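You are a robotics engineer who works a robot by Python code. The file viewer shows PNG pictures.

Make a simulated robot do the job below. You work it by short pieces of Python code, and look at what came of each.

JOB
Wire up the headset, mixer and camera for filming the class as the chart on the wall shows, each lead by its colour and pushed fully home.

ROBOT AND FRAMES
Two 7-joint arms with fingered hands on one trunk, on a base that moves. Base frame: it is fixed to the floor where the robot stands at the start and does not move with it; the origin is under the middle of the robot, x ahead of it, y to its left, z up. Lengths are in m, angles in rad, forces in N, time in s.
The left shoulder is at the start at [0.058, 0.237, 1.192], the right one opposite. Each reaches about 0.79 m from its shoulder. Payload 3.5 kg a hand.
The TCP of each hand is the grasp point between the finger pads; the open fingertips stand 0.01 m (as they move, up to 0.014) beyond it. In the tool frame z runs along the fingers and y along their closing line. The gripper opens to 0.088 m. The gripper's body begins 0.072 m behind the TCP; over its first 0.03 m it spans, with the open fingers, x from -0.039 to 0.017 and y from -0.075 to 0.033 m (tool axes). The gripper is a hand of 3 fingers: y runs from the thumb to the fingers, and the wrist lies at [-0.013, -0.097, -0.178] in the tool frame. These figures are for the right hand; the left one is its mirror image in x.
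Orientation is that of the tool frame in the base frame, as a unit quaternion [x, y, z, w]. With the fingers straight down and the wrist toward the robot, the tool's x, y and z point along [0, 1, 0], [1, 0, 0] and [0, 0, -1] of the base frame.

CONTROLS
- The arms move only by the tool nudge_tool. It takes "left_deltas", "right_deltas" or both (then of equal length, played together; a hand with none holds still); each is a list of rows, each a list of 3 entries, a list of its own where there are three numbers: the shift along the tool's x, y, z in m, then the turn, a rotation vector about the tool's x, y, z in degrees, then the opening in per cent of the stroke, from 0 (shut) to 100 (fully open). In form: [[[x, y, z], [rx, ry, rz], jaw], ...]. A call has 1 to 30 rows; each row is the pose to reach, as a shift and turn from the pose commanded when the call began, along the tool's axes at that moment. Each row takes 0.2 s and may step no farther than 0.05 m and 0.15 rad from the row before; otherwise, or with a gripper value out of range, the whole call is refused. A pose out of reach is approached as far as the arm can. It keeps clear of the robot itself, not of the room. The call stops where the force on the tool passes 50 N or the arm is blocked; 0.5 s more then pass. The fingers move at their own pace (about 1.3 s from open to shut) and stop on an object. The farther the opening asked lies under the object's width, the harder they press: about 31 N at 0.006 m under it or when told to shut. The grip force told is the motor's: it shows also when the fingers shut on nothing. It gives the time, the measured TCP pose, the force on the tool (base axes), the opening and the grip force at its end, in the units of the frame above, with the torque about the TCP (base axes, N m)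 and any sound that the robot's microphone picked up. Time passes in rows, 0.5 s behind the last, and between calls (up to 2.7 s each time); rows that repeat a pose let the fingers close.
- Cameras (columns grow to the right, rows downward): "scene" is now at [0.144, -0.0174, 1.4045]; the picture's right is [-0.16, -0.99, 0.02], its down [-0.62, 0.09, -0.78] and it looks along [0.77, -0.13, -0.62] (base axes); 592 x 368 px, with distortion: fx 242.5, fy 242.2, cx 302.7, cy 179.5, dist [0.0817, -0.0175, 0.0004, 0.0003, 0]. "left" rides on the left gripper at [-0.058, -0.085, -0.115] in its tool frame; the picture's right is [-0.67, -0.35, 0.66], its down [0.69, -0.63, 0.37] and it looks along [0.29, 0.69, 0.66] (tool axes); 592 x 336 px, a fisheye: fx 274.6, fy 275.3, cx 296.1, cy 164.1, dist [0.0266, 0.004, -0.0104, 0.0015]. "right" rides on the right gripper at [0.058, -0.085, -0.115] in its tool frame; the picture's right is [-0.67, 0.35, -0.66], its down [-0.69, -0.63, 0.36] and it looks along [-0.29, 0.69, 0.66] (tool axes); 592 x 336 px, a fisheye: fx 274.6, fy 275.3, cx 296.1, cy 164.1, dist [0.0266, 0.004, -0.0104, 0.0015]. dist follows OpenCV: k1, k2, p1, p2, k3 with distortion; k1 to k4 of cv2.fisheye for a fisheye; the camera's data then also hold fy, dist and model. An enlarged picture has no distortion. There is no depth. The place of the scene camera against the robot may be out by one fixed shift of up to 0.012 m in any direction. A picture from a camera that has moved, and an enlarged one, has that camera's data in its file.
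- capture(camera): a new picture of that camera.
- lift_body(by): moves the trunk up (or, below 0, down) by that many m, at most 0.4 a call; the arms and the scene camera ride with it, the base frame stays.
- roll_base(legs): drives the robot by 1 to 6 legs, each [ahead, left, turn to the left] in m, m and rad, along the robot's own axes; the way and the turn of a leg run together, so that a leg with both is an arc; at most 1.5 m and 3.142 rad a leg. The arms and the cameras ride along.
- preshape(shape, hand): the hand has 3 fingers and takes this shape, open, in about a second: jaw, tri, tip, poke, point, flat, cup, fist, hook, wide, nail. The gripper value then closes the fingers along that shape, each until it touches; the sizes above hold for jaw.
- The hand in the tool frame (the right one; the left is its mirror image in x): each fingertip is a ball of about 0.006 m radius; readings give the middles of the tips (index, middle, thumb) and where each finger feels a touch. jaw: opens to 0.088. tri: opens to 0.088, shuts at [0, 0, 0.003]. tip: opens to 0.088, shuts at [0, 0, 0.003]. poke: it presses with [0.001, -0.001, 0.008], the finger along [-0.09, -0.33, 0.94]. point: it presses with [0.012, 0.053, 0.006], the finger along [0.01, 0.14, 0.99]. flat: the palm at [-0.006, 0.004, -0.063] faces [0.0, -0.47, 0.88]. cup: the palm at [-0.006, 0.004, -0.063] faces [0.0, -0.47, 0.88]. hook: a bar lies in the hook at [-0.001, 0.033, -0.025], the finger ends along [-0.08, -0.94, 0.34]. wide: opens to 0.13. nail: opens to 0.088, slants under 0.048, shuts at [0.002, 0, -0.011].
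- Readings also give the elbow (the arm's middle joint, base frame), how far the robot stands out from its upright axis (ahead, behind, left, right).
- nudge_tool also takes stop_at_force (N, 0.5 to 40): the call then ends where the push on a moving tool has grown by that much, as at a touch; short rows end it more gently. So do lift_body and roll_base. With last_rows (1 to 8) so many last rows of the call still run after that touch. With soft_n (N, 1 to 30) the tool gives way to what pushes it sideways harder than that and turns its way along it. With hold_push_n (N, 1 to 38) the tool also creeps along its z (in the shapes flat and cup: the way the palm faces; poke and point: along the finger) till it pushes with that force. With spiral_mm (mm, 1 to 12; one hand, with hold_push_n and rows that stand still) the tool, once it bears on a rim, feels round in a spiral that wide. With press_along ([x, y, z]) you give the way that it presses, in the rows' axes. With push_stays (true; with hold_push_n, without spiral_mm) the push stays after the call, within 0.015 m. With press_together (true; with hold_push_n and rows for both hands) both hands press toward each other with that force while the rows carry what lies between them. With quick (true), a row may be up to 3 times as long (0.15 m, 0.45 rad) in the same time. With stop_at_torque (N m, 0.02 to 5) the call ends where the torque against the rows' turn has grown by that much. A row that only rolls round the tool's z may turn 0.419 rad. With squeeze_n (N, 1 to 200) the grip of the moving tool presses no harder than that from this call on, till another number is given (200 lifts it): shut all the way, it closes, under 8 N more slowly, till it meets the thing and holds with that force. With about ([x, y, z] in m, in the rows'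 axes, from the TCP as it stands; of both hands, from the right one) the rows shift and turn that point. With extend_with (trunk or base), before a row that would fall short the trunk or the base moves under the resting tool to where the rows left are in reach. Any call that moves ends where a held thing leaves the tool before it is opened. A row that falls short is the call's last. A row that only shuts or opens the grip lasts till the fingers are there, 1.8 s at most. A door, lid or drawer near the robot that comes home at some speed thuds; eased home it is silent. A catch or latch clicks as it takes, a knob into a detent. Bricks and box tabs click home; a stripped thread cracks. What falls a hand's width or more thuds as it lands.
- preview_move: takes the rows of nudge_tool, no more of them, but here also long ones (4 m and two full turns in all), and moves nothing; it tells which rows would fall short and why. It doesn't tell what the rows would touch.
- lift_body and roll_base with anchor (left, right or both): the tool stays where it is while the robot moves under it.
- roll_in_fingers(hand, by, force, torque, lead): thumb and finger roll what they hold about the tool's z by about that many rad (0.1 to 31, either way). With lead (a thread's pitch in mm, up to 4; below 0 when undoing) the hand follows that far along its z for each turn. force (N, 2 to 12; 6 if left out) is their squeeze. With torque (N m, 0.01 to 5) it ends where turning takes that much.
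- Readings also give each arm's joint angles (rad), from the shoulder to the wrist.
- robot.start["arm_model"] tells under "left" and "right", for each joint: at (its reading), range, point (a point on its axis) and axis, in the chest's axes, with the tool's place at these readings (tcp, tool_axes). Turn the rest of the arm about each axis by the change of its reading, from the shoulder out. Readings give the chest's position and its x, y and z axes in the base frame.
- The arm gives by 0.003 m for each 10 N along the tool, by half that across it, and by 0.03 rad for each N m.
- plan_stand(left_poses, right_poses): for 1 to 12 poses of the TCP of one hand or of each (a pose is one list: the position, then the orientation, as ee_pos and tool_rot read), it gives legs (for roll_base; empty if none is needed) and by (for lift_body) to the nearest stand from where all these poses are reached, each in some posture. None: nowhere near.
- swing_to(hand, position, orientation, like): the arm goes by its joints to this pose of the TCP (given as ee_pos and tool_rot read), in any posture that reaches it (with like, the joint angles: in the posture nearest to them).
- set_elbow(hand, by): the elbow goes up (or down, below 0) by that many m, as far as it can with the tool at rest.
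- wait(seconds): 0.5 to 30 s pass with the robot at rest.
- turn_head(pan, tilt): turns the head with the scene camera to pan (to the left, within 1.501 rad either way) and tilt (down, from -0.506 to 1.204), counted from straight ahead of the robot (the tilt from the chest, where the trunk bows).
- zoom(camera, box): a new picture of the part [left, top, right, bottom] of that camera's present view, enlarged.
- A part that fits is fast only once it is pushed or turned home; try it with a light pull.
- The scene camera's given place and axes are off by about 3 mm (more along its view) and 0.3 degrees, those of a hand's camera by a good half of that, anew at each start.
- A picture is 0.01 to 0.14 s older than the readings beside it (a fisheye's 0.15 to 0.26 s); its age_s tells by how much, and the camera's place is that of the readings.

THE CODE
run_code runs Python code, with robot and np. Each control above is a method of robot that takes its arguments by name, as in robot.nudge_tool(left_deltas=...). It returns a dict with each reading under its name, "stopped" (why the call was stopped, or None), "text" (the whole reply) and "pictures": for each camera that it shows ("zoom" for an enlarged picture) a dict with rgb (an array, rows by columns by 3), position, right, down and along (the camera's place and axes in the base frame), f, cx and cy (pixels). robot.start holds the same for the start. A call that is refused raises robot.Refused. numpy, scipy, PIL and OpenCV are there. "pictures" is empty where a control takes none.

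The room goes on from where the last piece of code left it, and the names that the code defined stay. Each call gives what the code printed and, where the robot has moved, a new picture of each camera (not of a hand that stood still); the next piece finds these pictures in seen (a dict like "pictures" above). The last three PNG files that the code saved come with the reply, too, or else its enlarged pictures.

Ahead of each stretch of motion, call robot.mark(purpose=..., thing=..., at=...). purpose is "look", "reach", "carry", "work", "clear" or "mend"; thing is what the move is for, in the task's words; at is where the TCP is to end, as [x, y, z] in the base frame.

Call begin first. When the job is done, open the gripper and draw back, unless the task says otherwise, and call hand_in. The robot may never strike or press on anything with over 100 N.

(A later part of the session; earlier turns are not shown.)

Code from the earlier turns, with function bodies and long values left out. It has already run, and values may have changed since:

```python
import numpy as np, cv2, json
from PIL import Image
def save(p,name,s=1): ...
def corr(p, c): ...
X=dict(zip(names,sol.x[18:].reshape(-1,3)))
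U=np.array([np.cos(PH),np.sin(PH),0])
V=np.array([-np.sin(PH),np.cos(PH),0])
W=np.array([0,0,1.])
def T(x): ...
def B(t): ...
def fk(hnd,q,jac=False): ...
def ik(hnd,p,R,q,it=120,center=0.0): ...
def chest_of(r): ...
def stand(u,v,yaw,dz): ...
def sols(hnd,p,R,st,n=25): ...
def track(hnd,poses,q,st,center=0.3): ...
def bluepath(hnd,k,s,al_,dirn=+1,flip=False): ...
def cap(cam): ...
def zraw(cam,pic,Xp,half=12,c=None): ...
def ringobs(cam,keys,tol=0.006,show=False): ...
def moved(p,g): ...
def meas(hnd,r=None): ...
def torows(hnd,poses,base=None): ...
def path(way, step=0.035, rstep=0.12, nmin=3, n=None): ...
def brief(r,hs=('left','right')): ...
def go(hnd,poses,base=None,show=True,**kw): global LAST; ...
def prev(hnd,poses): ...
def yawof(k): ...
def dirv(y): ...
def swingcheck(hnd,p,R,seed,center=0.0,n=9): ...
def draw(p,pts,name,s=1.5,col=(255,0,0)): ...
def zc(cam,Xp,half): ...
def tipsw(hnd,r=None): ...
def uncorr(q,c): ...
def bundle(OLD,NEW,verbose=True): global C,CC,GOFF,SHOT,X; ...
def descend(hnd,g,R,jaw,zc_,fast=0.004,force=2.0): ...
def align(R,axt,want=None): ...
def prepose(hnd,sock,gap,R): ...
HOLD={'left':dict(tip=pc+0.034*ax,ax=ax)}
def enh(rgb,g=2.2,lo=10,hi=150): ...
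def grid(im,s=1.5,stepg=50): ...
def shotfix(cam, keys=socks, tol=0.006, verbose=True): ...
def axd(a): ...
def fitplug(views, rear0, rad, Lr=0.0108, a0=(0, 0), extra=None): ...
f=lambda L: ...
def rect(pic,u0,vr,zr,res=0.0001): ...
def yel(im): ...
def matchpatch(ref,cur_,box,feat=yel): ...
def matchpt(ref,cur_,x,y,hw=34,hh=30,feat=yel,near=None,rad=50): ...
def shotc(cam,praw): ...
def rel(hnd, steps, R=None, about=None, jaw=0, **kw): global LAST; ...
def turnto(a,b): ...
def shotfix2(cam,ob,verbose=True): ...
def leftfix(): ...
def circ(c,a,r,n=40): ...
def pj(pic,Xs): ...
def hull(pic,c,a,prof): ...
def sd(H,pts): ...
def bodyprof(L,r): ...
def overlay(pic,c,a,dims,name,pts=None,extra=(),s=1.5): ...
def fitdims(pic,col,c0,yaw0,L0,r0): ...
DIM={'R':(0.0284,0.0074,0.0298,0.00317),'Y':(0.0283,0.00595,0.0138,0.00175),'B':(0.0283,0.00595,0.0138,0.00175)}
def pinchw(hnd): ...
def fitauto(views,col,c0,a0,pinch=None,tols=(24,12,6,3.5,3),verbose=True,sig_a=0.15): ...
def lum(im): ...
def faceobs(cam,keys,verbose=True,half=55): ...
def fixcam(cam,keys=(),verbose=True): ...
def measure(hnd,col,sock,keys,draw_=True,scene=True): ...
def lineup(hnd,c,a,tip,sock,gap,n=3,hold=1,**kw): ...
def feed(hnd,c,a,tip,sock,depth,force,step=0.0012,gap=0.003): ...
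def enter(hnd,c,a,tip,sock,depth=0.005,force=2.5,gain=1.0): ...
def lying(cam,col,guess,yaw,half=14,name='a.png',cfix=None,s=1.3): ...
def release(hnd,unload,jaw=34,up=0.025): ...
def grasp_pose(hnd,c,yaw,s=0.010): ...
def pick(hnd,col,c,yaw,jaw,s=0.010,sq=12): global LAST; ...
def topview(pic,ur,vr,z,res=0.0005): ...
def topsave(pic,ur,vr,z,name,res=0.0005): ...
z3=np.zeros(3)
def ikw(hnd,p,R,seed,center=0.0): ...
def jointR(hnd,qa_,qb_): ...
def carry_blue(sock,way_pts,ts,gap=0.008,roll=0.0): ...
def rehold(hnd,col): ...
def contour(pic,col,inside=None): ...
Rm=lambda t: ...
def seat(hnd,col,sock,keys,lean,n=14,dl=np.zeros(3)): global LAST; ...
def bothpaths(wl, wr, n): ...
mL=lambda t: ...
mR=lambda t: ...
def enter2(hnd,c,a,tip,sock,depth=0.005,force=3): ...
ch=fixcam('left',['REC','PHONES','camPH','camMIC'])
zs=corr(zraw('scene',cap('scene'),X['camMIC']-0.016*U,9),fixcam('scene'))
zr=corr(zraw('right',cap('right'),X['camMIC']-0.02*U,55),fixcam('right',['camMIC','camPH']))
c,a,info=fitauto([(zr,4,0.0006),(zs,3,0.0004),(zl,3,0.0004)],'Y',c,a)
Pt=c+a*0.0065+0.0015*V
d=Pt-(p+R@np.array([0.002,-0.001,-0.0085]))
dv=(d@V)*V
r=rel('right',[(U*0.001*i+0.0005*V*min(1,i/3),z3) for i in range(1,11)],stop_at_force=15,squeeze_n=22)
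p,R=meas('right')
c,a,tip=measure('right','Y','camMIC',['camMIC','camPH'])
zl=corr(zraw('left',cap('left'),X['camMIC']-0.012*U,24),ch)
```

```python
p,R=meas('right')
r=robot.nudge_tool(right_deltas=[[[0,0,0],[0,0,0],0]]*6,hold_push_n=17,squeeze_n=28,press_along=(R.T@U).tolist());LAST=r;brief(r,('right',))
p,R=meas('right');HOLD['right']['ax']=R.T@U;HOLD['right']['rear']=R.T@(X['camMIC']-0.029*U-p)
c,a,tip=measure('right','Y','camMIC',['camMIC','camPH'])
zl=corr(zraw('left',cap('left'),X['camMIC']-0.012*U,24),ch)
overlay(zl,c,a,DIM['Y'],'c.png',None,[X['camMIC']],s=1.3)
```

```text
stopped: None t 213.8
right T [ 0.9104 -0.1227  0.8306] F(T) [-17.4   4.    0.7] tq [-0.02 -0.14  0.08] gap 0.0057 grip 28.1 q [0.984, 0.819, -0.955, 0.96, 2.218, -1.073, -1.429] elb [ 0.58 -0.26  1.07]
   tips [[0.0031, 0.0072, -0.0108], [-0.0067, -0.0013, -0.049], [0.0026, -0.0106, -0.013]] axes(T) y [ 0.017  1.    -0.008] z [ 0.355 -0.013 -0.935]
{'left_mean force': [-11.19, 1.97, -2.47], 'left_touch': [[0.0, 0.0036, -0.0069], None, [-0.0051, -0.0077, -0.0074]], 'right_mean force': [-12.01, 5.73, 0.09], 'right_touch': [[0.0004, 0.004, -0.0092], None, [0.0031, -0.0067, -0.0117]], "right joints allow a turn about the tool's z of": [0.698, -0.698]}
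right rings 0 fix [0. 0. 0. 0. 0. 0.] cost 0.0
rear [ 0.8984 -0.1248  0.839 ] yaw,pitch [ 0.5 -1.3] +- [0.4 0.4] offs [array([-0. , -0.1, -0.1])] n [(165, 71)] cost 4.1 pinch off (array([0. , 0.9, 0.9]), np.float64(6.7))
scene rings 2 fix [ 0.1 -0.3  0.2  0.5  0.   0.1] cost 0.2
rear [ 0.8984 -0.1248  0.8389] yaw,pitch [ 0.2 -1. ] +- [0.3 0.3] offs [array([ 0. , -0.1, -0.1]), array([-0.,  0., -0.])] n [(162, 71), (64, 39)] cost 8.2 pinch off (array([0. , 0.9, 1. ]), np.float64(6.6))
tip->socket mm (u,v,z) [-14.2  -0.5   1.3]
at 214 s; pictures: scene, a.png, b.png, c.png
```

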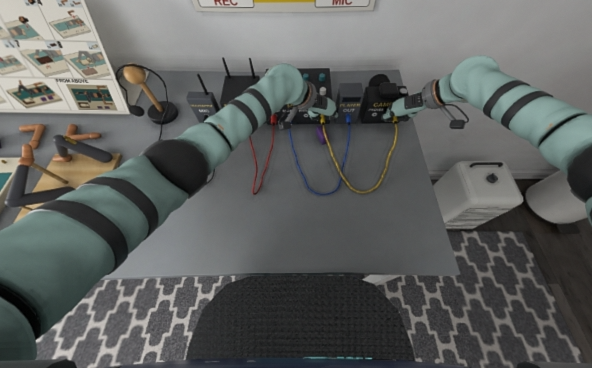

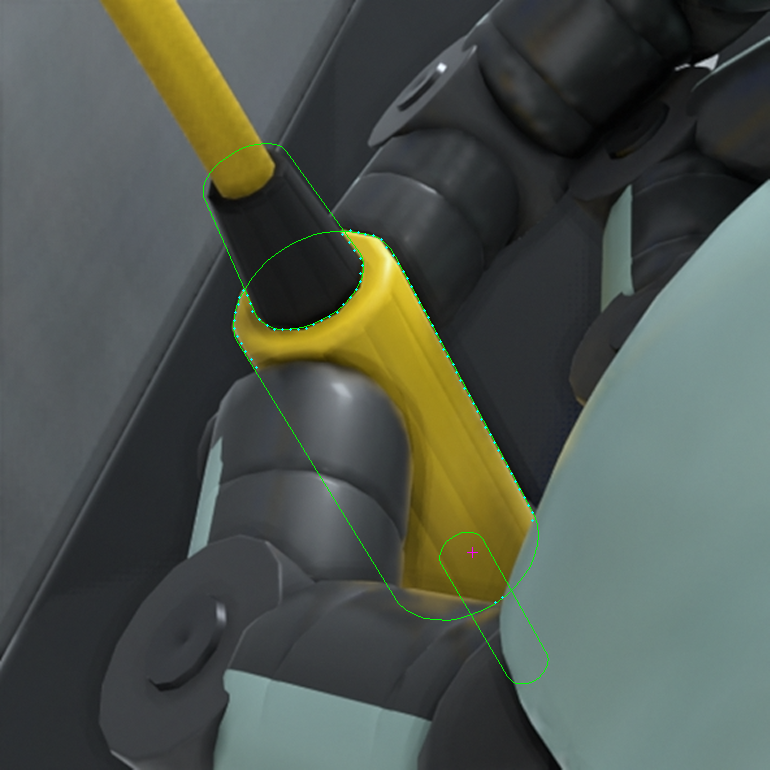

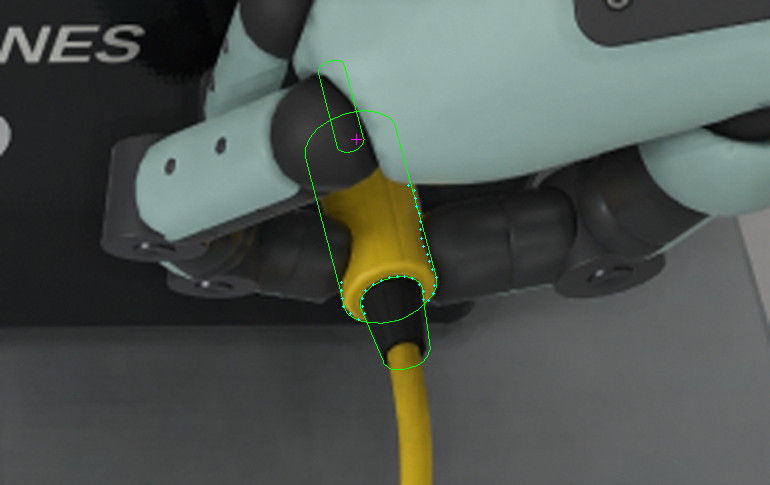

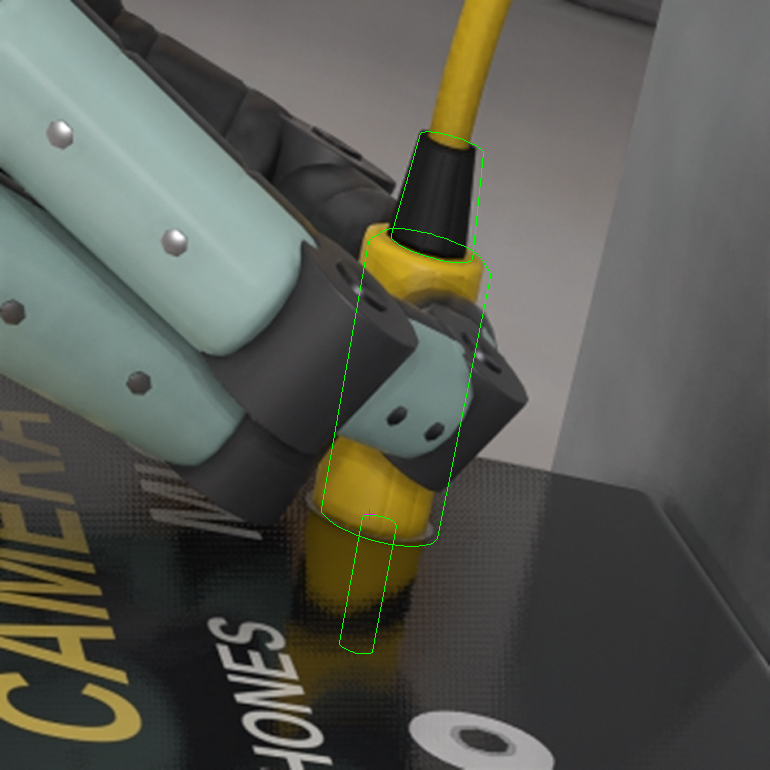

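```python
cl,al,tl=measure('left','Y','REC',['REC','PHONES'],draw_=False)
save(zc('right',X['REC']-0.012*U,14),'a.png',1.3)
save(zc('left',X['REC']-0.006*U,30),'b.png',1.3)
for h in ('left','right'):
    p,R=meas(h);print(h,T(p),T(R[:,2]),LAST[h+'_joint angles'],T(np.array(LAST[h+'_elbow'])))
print([ (j['range']) for j in robot.start['arm_model']['left']['joints']] if 'joints' in robot.start['arm_model']['left'] else robot.start['arm_model']['left'].keys())
```

```text
left face ties 22 median shift (v,z) mm [2.4 0.5] [0.1 0.2]
left rings 2 fix [-0.4 -0.8  3.   0.2  0.5  0.5] cost 2.4
rear [0.8976 0.0769 0.8398] yaw,pitch [ 1.2 -1.4] +- [0.4 0.3] offs [array([-0. , -0.1, -0.1])] n [(237, 68)] cost 3.6 pinch off (array([0. , 0.7, 0.9]), np.float64(14.3))
scene rings 2 fix [ 0.1 -0.3  0.2  0.5  0.   0.1] cost 0.2
rear [0.8977 0.0768 0.8397] yaw,pitch [ 1.4 -1.2] +- [0.3 0.2] offs [array([ 0.1, -0.1, -0. ]), array([-0.1, -0. , -0. ])] n [(237, 68), (95, 40)] cost 9.1 pinch off (array([0. , 0.8, 1. ]), np.float64(14.2))
tip->socket mm (u,v,z) [-13.5   0.3   0.7]
left [0.9172 0.0757 0.835 ] [ 0.4199 -0.0212 -0.9073] [1.103, 0.075, -0.634, 0.719, 1.372, -0.991, -1.051] [0.6212 0.3289 1.0372]
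right [ 0.9104 -0.1227  0.8306] [ 0.3553 -0.0133 -0.9346] [0.984, 0.819, -0.955, 0.96, 2.218, -1.073, -1.429] [ 0.584  -0.2624  1.0708]
dict_keys(['at', 'range', 'point', 'axis', 'slides', 'tcp', 'tool_axes'])
at 214 s; pictures: a.png, b.png
```

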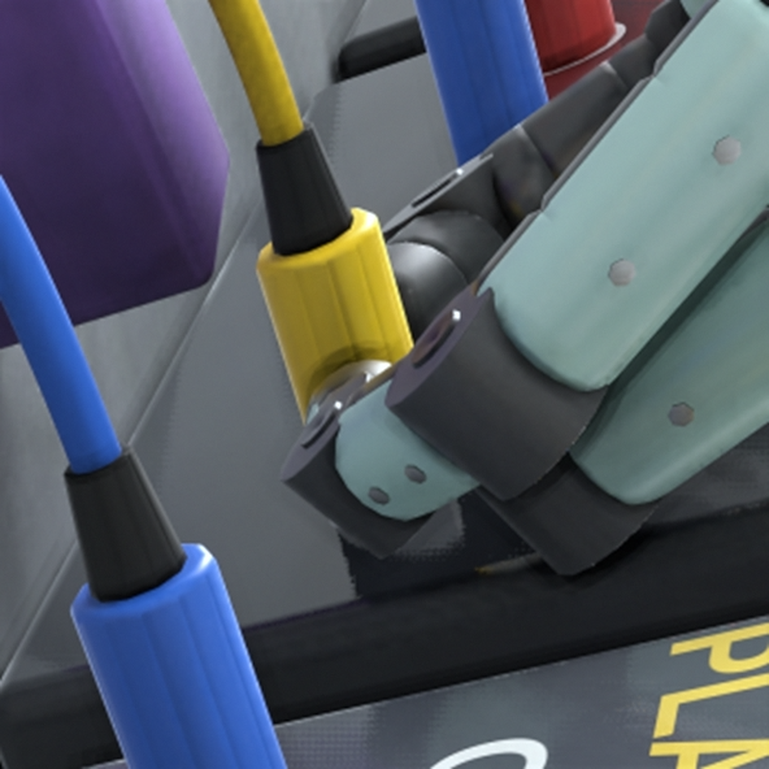

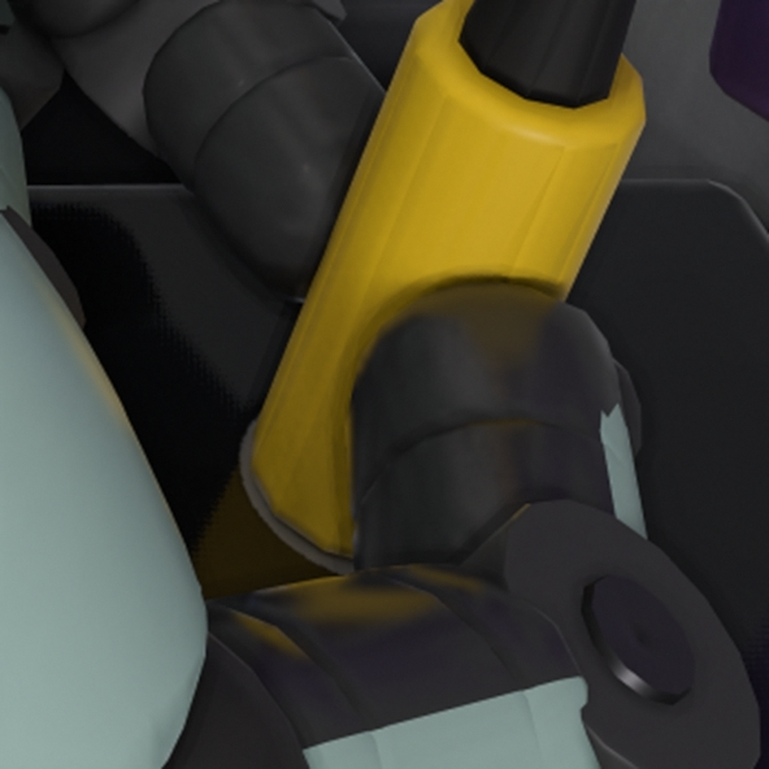

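```python
def retreat(hnd,unload,jaw,end):
    p,R=meas(hnd);b=p-U*unload
    first=[(b,R,0),(b-U*0.001,R,jaw*0.5),(b-U*0.002,R,jaw),(b-U*0.002,R,jaw),(b-U*0.003,R,jaw),(b-U*0.004+W*0.008,R,jaw),(b-U*0.008+W*0.024,R,jaw)]
    s=first[-1][0];m=s-U*0.035+W*0.06
    way=[(s,R,jaw),(m,R,jaw+15),(B(np.array(end)),R,100)]
    return first+path(way,n=13)
PL=retreat('left',0.003,25,(0.72,0.34,1.0));PR=retreat('right',0.005,27,(0.74,-0.16,1.0))
for P_ in (PL,PR):
    print(np.array([np.r_[T(q[0]),q[2]] for q in P_]).round(3)[6:],np.linalg.norm(np.diff([q[0] for q in P_],axis=0),axis=1).max())
print(robot.preview_move(left_deltas=torows('left',PL),right_deltas=torows('right',PR))['text'])
```

```text
[[  0.906   0.076   0.859  25.   ]
 [  0.899   0.074   0.873  27.965]
 [  0.884   0.073   0.899  33.895]
 [  0.869   0.076   0.922  41.153]
 [  0.855   0.084   0.936  47.691]
 [  0.84    0.098   0.95   54.23 ]
 [  0.823   0.117   0.962  60.769]
 [  0.806   0.141   0.973  67.307]
 [  0.789   0.17    0.982  73.846]
 [  0.771   0.205   0.99   80.384]
 [  0.754   0.245   0.995  86.923]
 [  0.736   0.29    0.999  93.461]
 [  0.725   0.325   1.     98.038]
 [  0.72    0.34    1.    100.   ]] 0.04824791418718696
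[[  0.897  -0.123   0.855  27.   ]
 [  0.894  -0.122   0.862  28.722]
 [  0.887  -0.121   0.877  32.167]
 [  0.877  -0.12    0.895  36.472]
 [  0.866  -0.122   0.911  40.777]
 [  0.854  -0.125   0.924  47.382]
 [  0.841  -0.129   0.938  54.899]
 [  0.827  -0.133   0.95   62.416]
 [  0.812  -0.138   0.962  69.933]
 [  0.796  -0.143   0.974  77.45 ]
 [  0.779  -0.148   0.984  84.966]
 [  0.76   -0.154   0.992  92.483]
 [  0.746  -0.158   0.998  97.745]
 [  0.74   -0.16    1.    100.   ]] 0.02145237834611129
every row is in reach
left fingertips at the last pose, as now bent (base frame): [[0.783, 0.109, 1.007], [0.779, 0.121, 1.046], [0.786, 0.127, 1.006]]
right fingertips at the last pose, as now bent (base frame): [[0.661, -0.361, 1.01], [0.654, -0.368, 1.049], [0.655, -0.378, 1.012]]
at 214 s; pictures: scene
```

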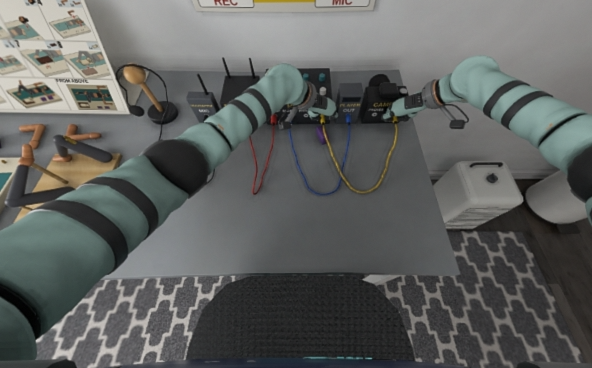

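```python
robot.mark(purpose='clear',thing='yellow lead',at=PL[-1][0].tolist())
r=robot.nudge_tool(left_deltas=torows('left',PL),right_deltas=torows('right',PR));LAST=r;brief(r)
save(zc('scene',B(np.array([0.90,0.30,0.84])),55),'a.png',1.6)
save(zc('scene',B(np.array([0.90,0.02,0.84])),55),'b.png',1.6)
save(zc('scene',B(np.array([0.82,0.17,0.82])),130),'c.png',1.6)
```

```text
stopped: None t 219.8
left T [0.7244 0.3402 0.9999] F(T) [ 0.3 -0.3  0.1] tq [ 0.   -0.04 -0.01] gap 0.0831 grip 0.1 q [0.482, 1.066, -0.223, 2.218, 1.869, -1.45, -0.445] elb [0.47 0.63 1.06]
   tips [[0.0, 0.0493, 0.0013], [0.0073, -0.0027, -0.0388], [0.0003, -0.0506, 0.0005]] axes(T) y [-0.037 -0.999  0.003] z [ 0.418 -0.018 -0.908]
right T [ 0.7448 -0.159   1.0009] F(T) [0.  0.5 0.4] tq [0.01 0.03 0.  ] gap 0.0824 grip 0.1 q [0.82, 1.634, -0.833, 2.0, 2.33, -0.922, -1.068] elb [ 0.44 -0.39  1.22]
   tips [[-0.0001, 0.049, 0.0016], [-0.0069, -0.0034, -0.04], [0.0009, -0.0497, 0.0017]] axes(T) y [ 0.022  1.    -0.011] z [ 0.358 -0.018 -0.934]
{"left joints allow a turn about the tool's z of": [3.84, -1.047], "right joints allow a turn about the tool's z of": [0.524, -3.665]}
at 220 s; pictures: scene, right, left, a.png, b.png, c.png
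```

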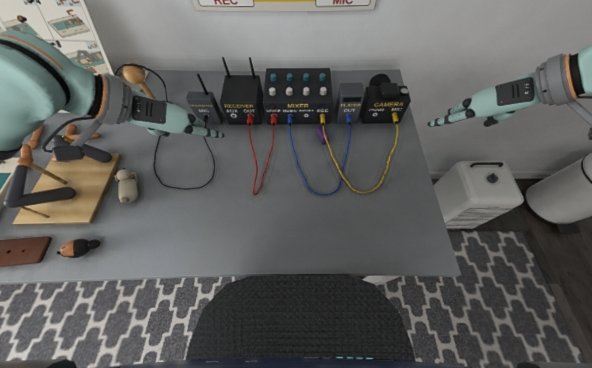

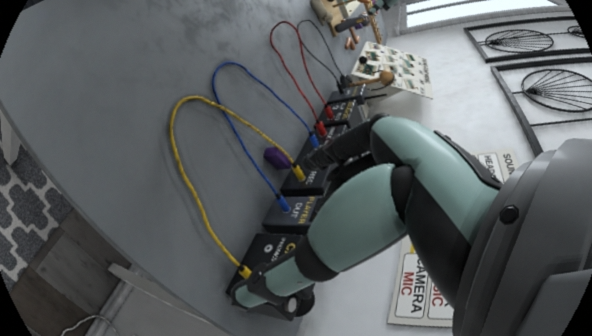

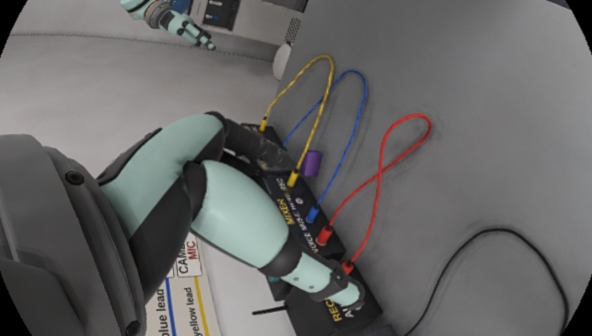

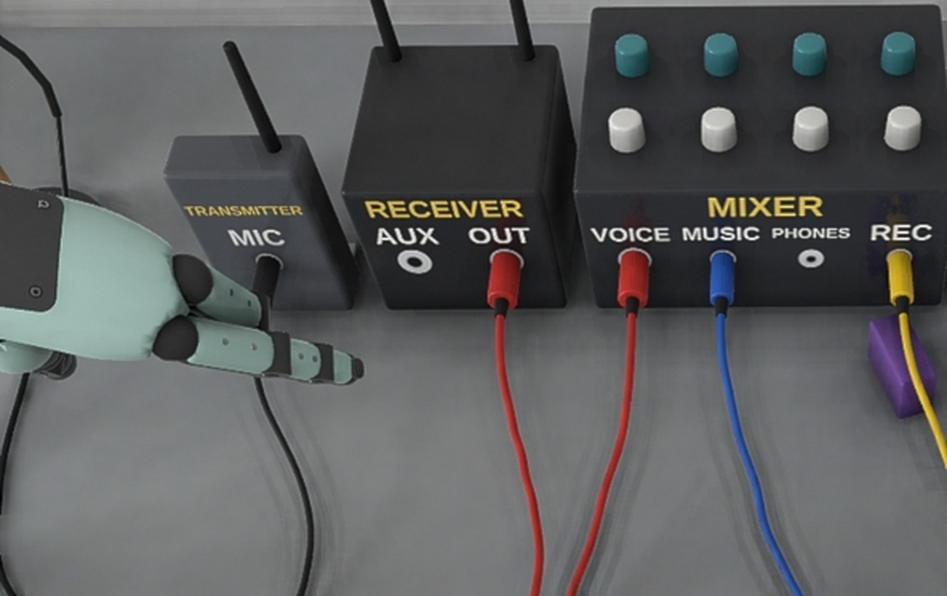

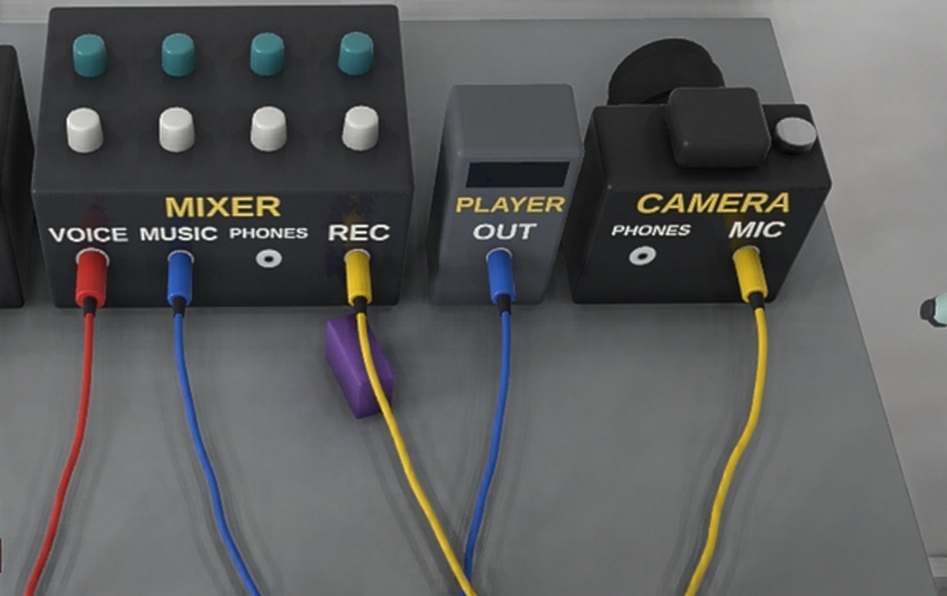

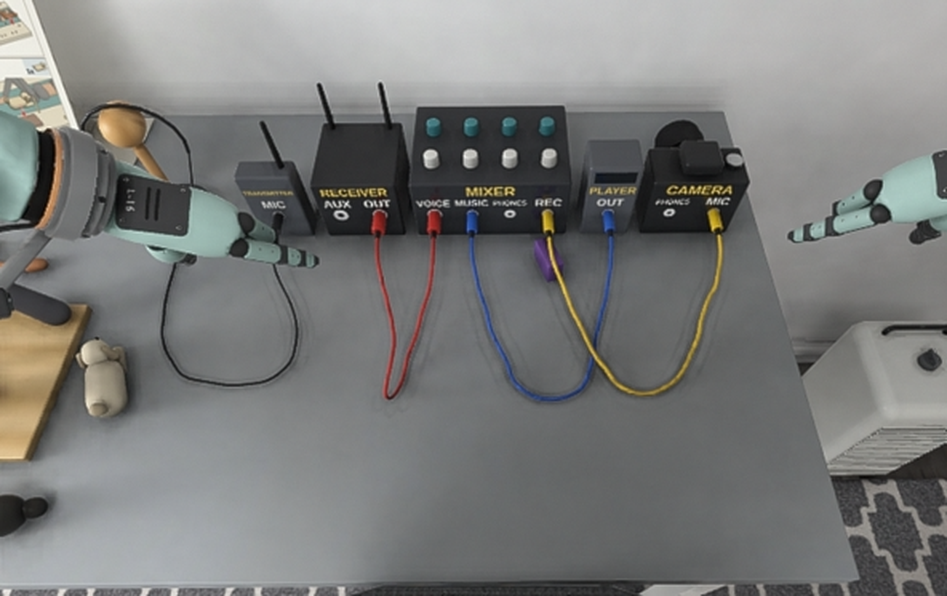

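```python
ks=['txMIC','rxOUT','VOICE','MUSIC','REC','plOUT','camMIC']
def tile(cam,k,half):
    z=zraw(cam,cap(cam),X[k]-0.008*U,half)
    if z is None: return np.zeros((330,330,3),np.uint8)
    im=z['rgb'];h,w=im.shape[:2];m=min(h,w);im=im[(h-m)//2:(h+m)//2,(w-m)//2:(w+m)//2]
    im=cv2.resize(np.ascontiguousarray(im),(330,330),interpolation=cv2.INTER_AREA)
    im=(255*(im/255.)**0.7).astype(np.uint8);cv2.putText(im,cam+' '+k,(4,16),0,0.55,(0,255,0),1);return im
t=[tile('right',k,10) for k in ks[:6]]+[tile('left',k,12) for k in ['rxOUT','VOICE','MUSIC','REC','plOUT','camMIC']]
Image.fromarray(np.vstack([np.hstack(t[i:i+4]) for i in (0,4,8)])).save('a.png')
t=[tile('scene',k,8) for k in ks]+[tile('right','camMIC',14)]
Image.fromarray(np.vstack([np.hstack(t[i:i+4]) for i in (0,4)])).save('b.png')
z1=robot.zoom(camera='right',box=[380,140,540,336])['pictures']['zoom']['rgb'];z2=robot.zoom(camera='left',box=[120,200,240,336])['pictures']['zoom']['rgb']
z1=np.rot90(z1,-1);z2=np.rot90(z2,1)
z2=cv2.resize(np.ascontiguousarray(z2),(int(z2.shape[1]*z1.shape[0]/z2.shape[0]),z1.shape[0]))
Image.fromarray(np.hstack([z1,z2])).save('c.png')
```

```text
at 220 s; pictures: a.png, b.png, c.png
```

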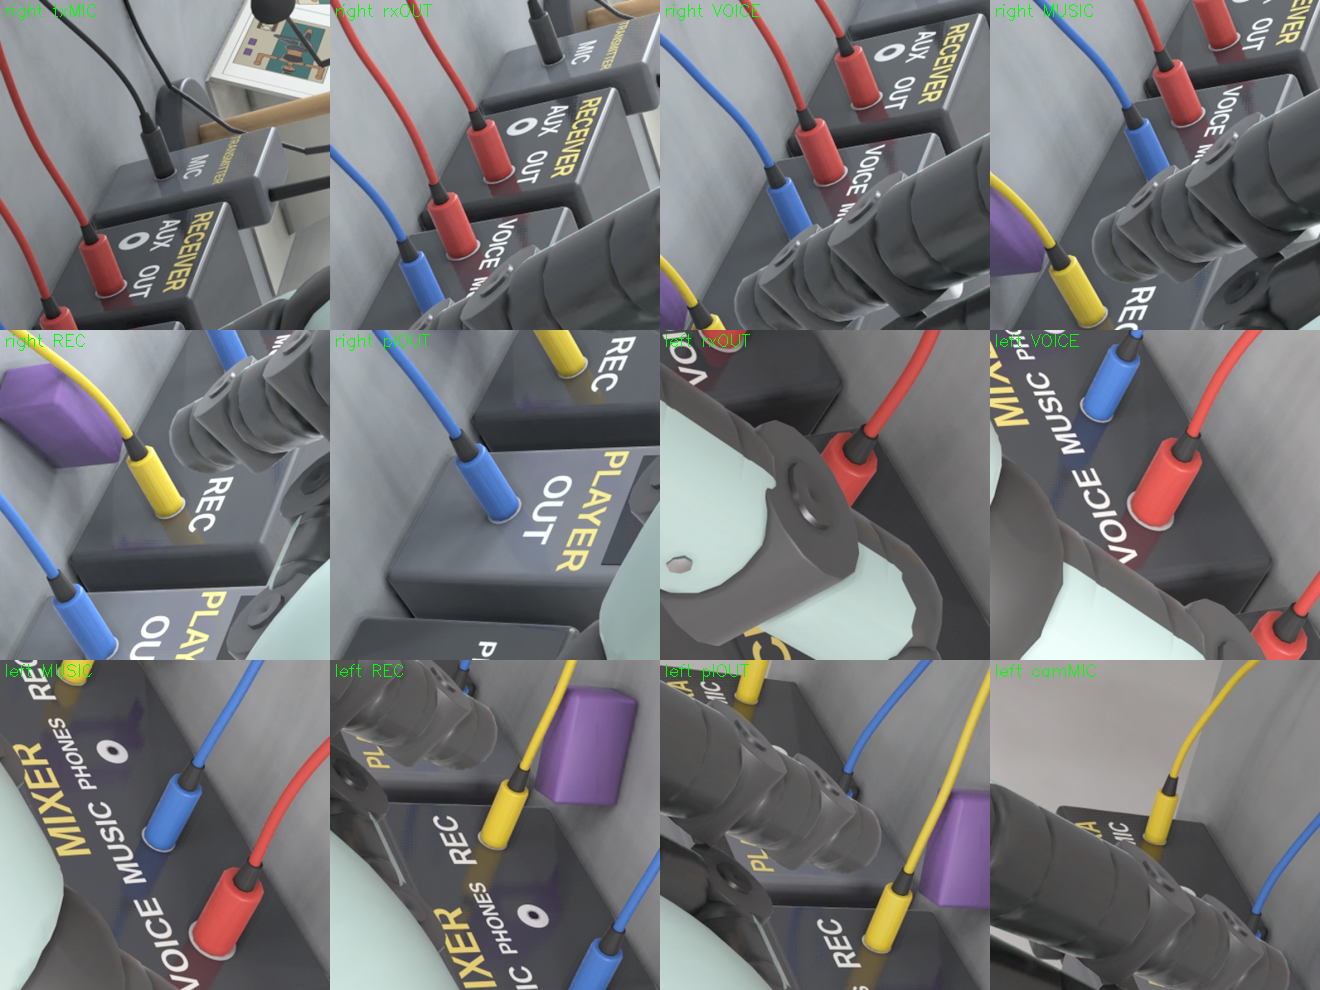

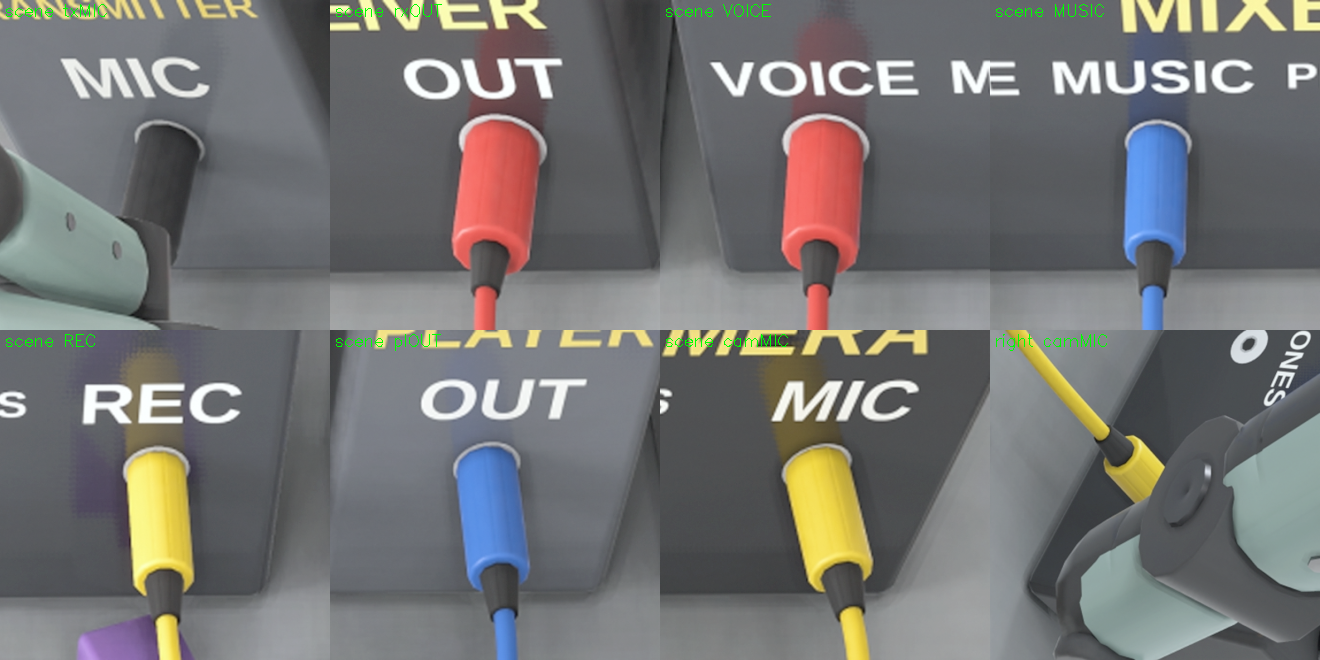

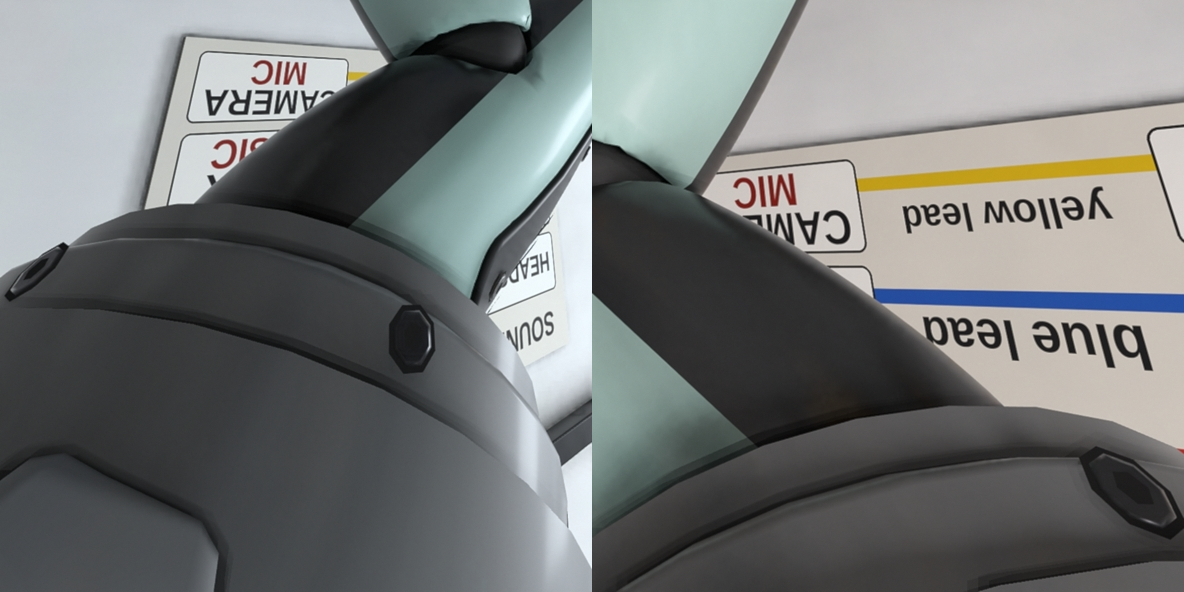

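Request:
hand_in()

```text
Handed in.
```

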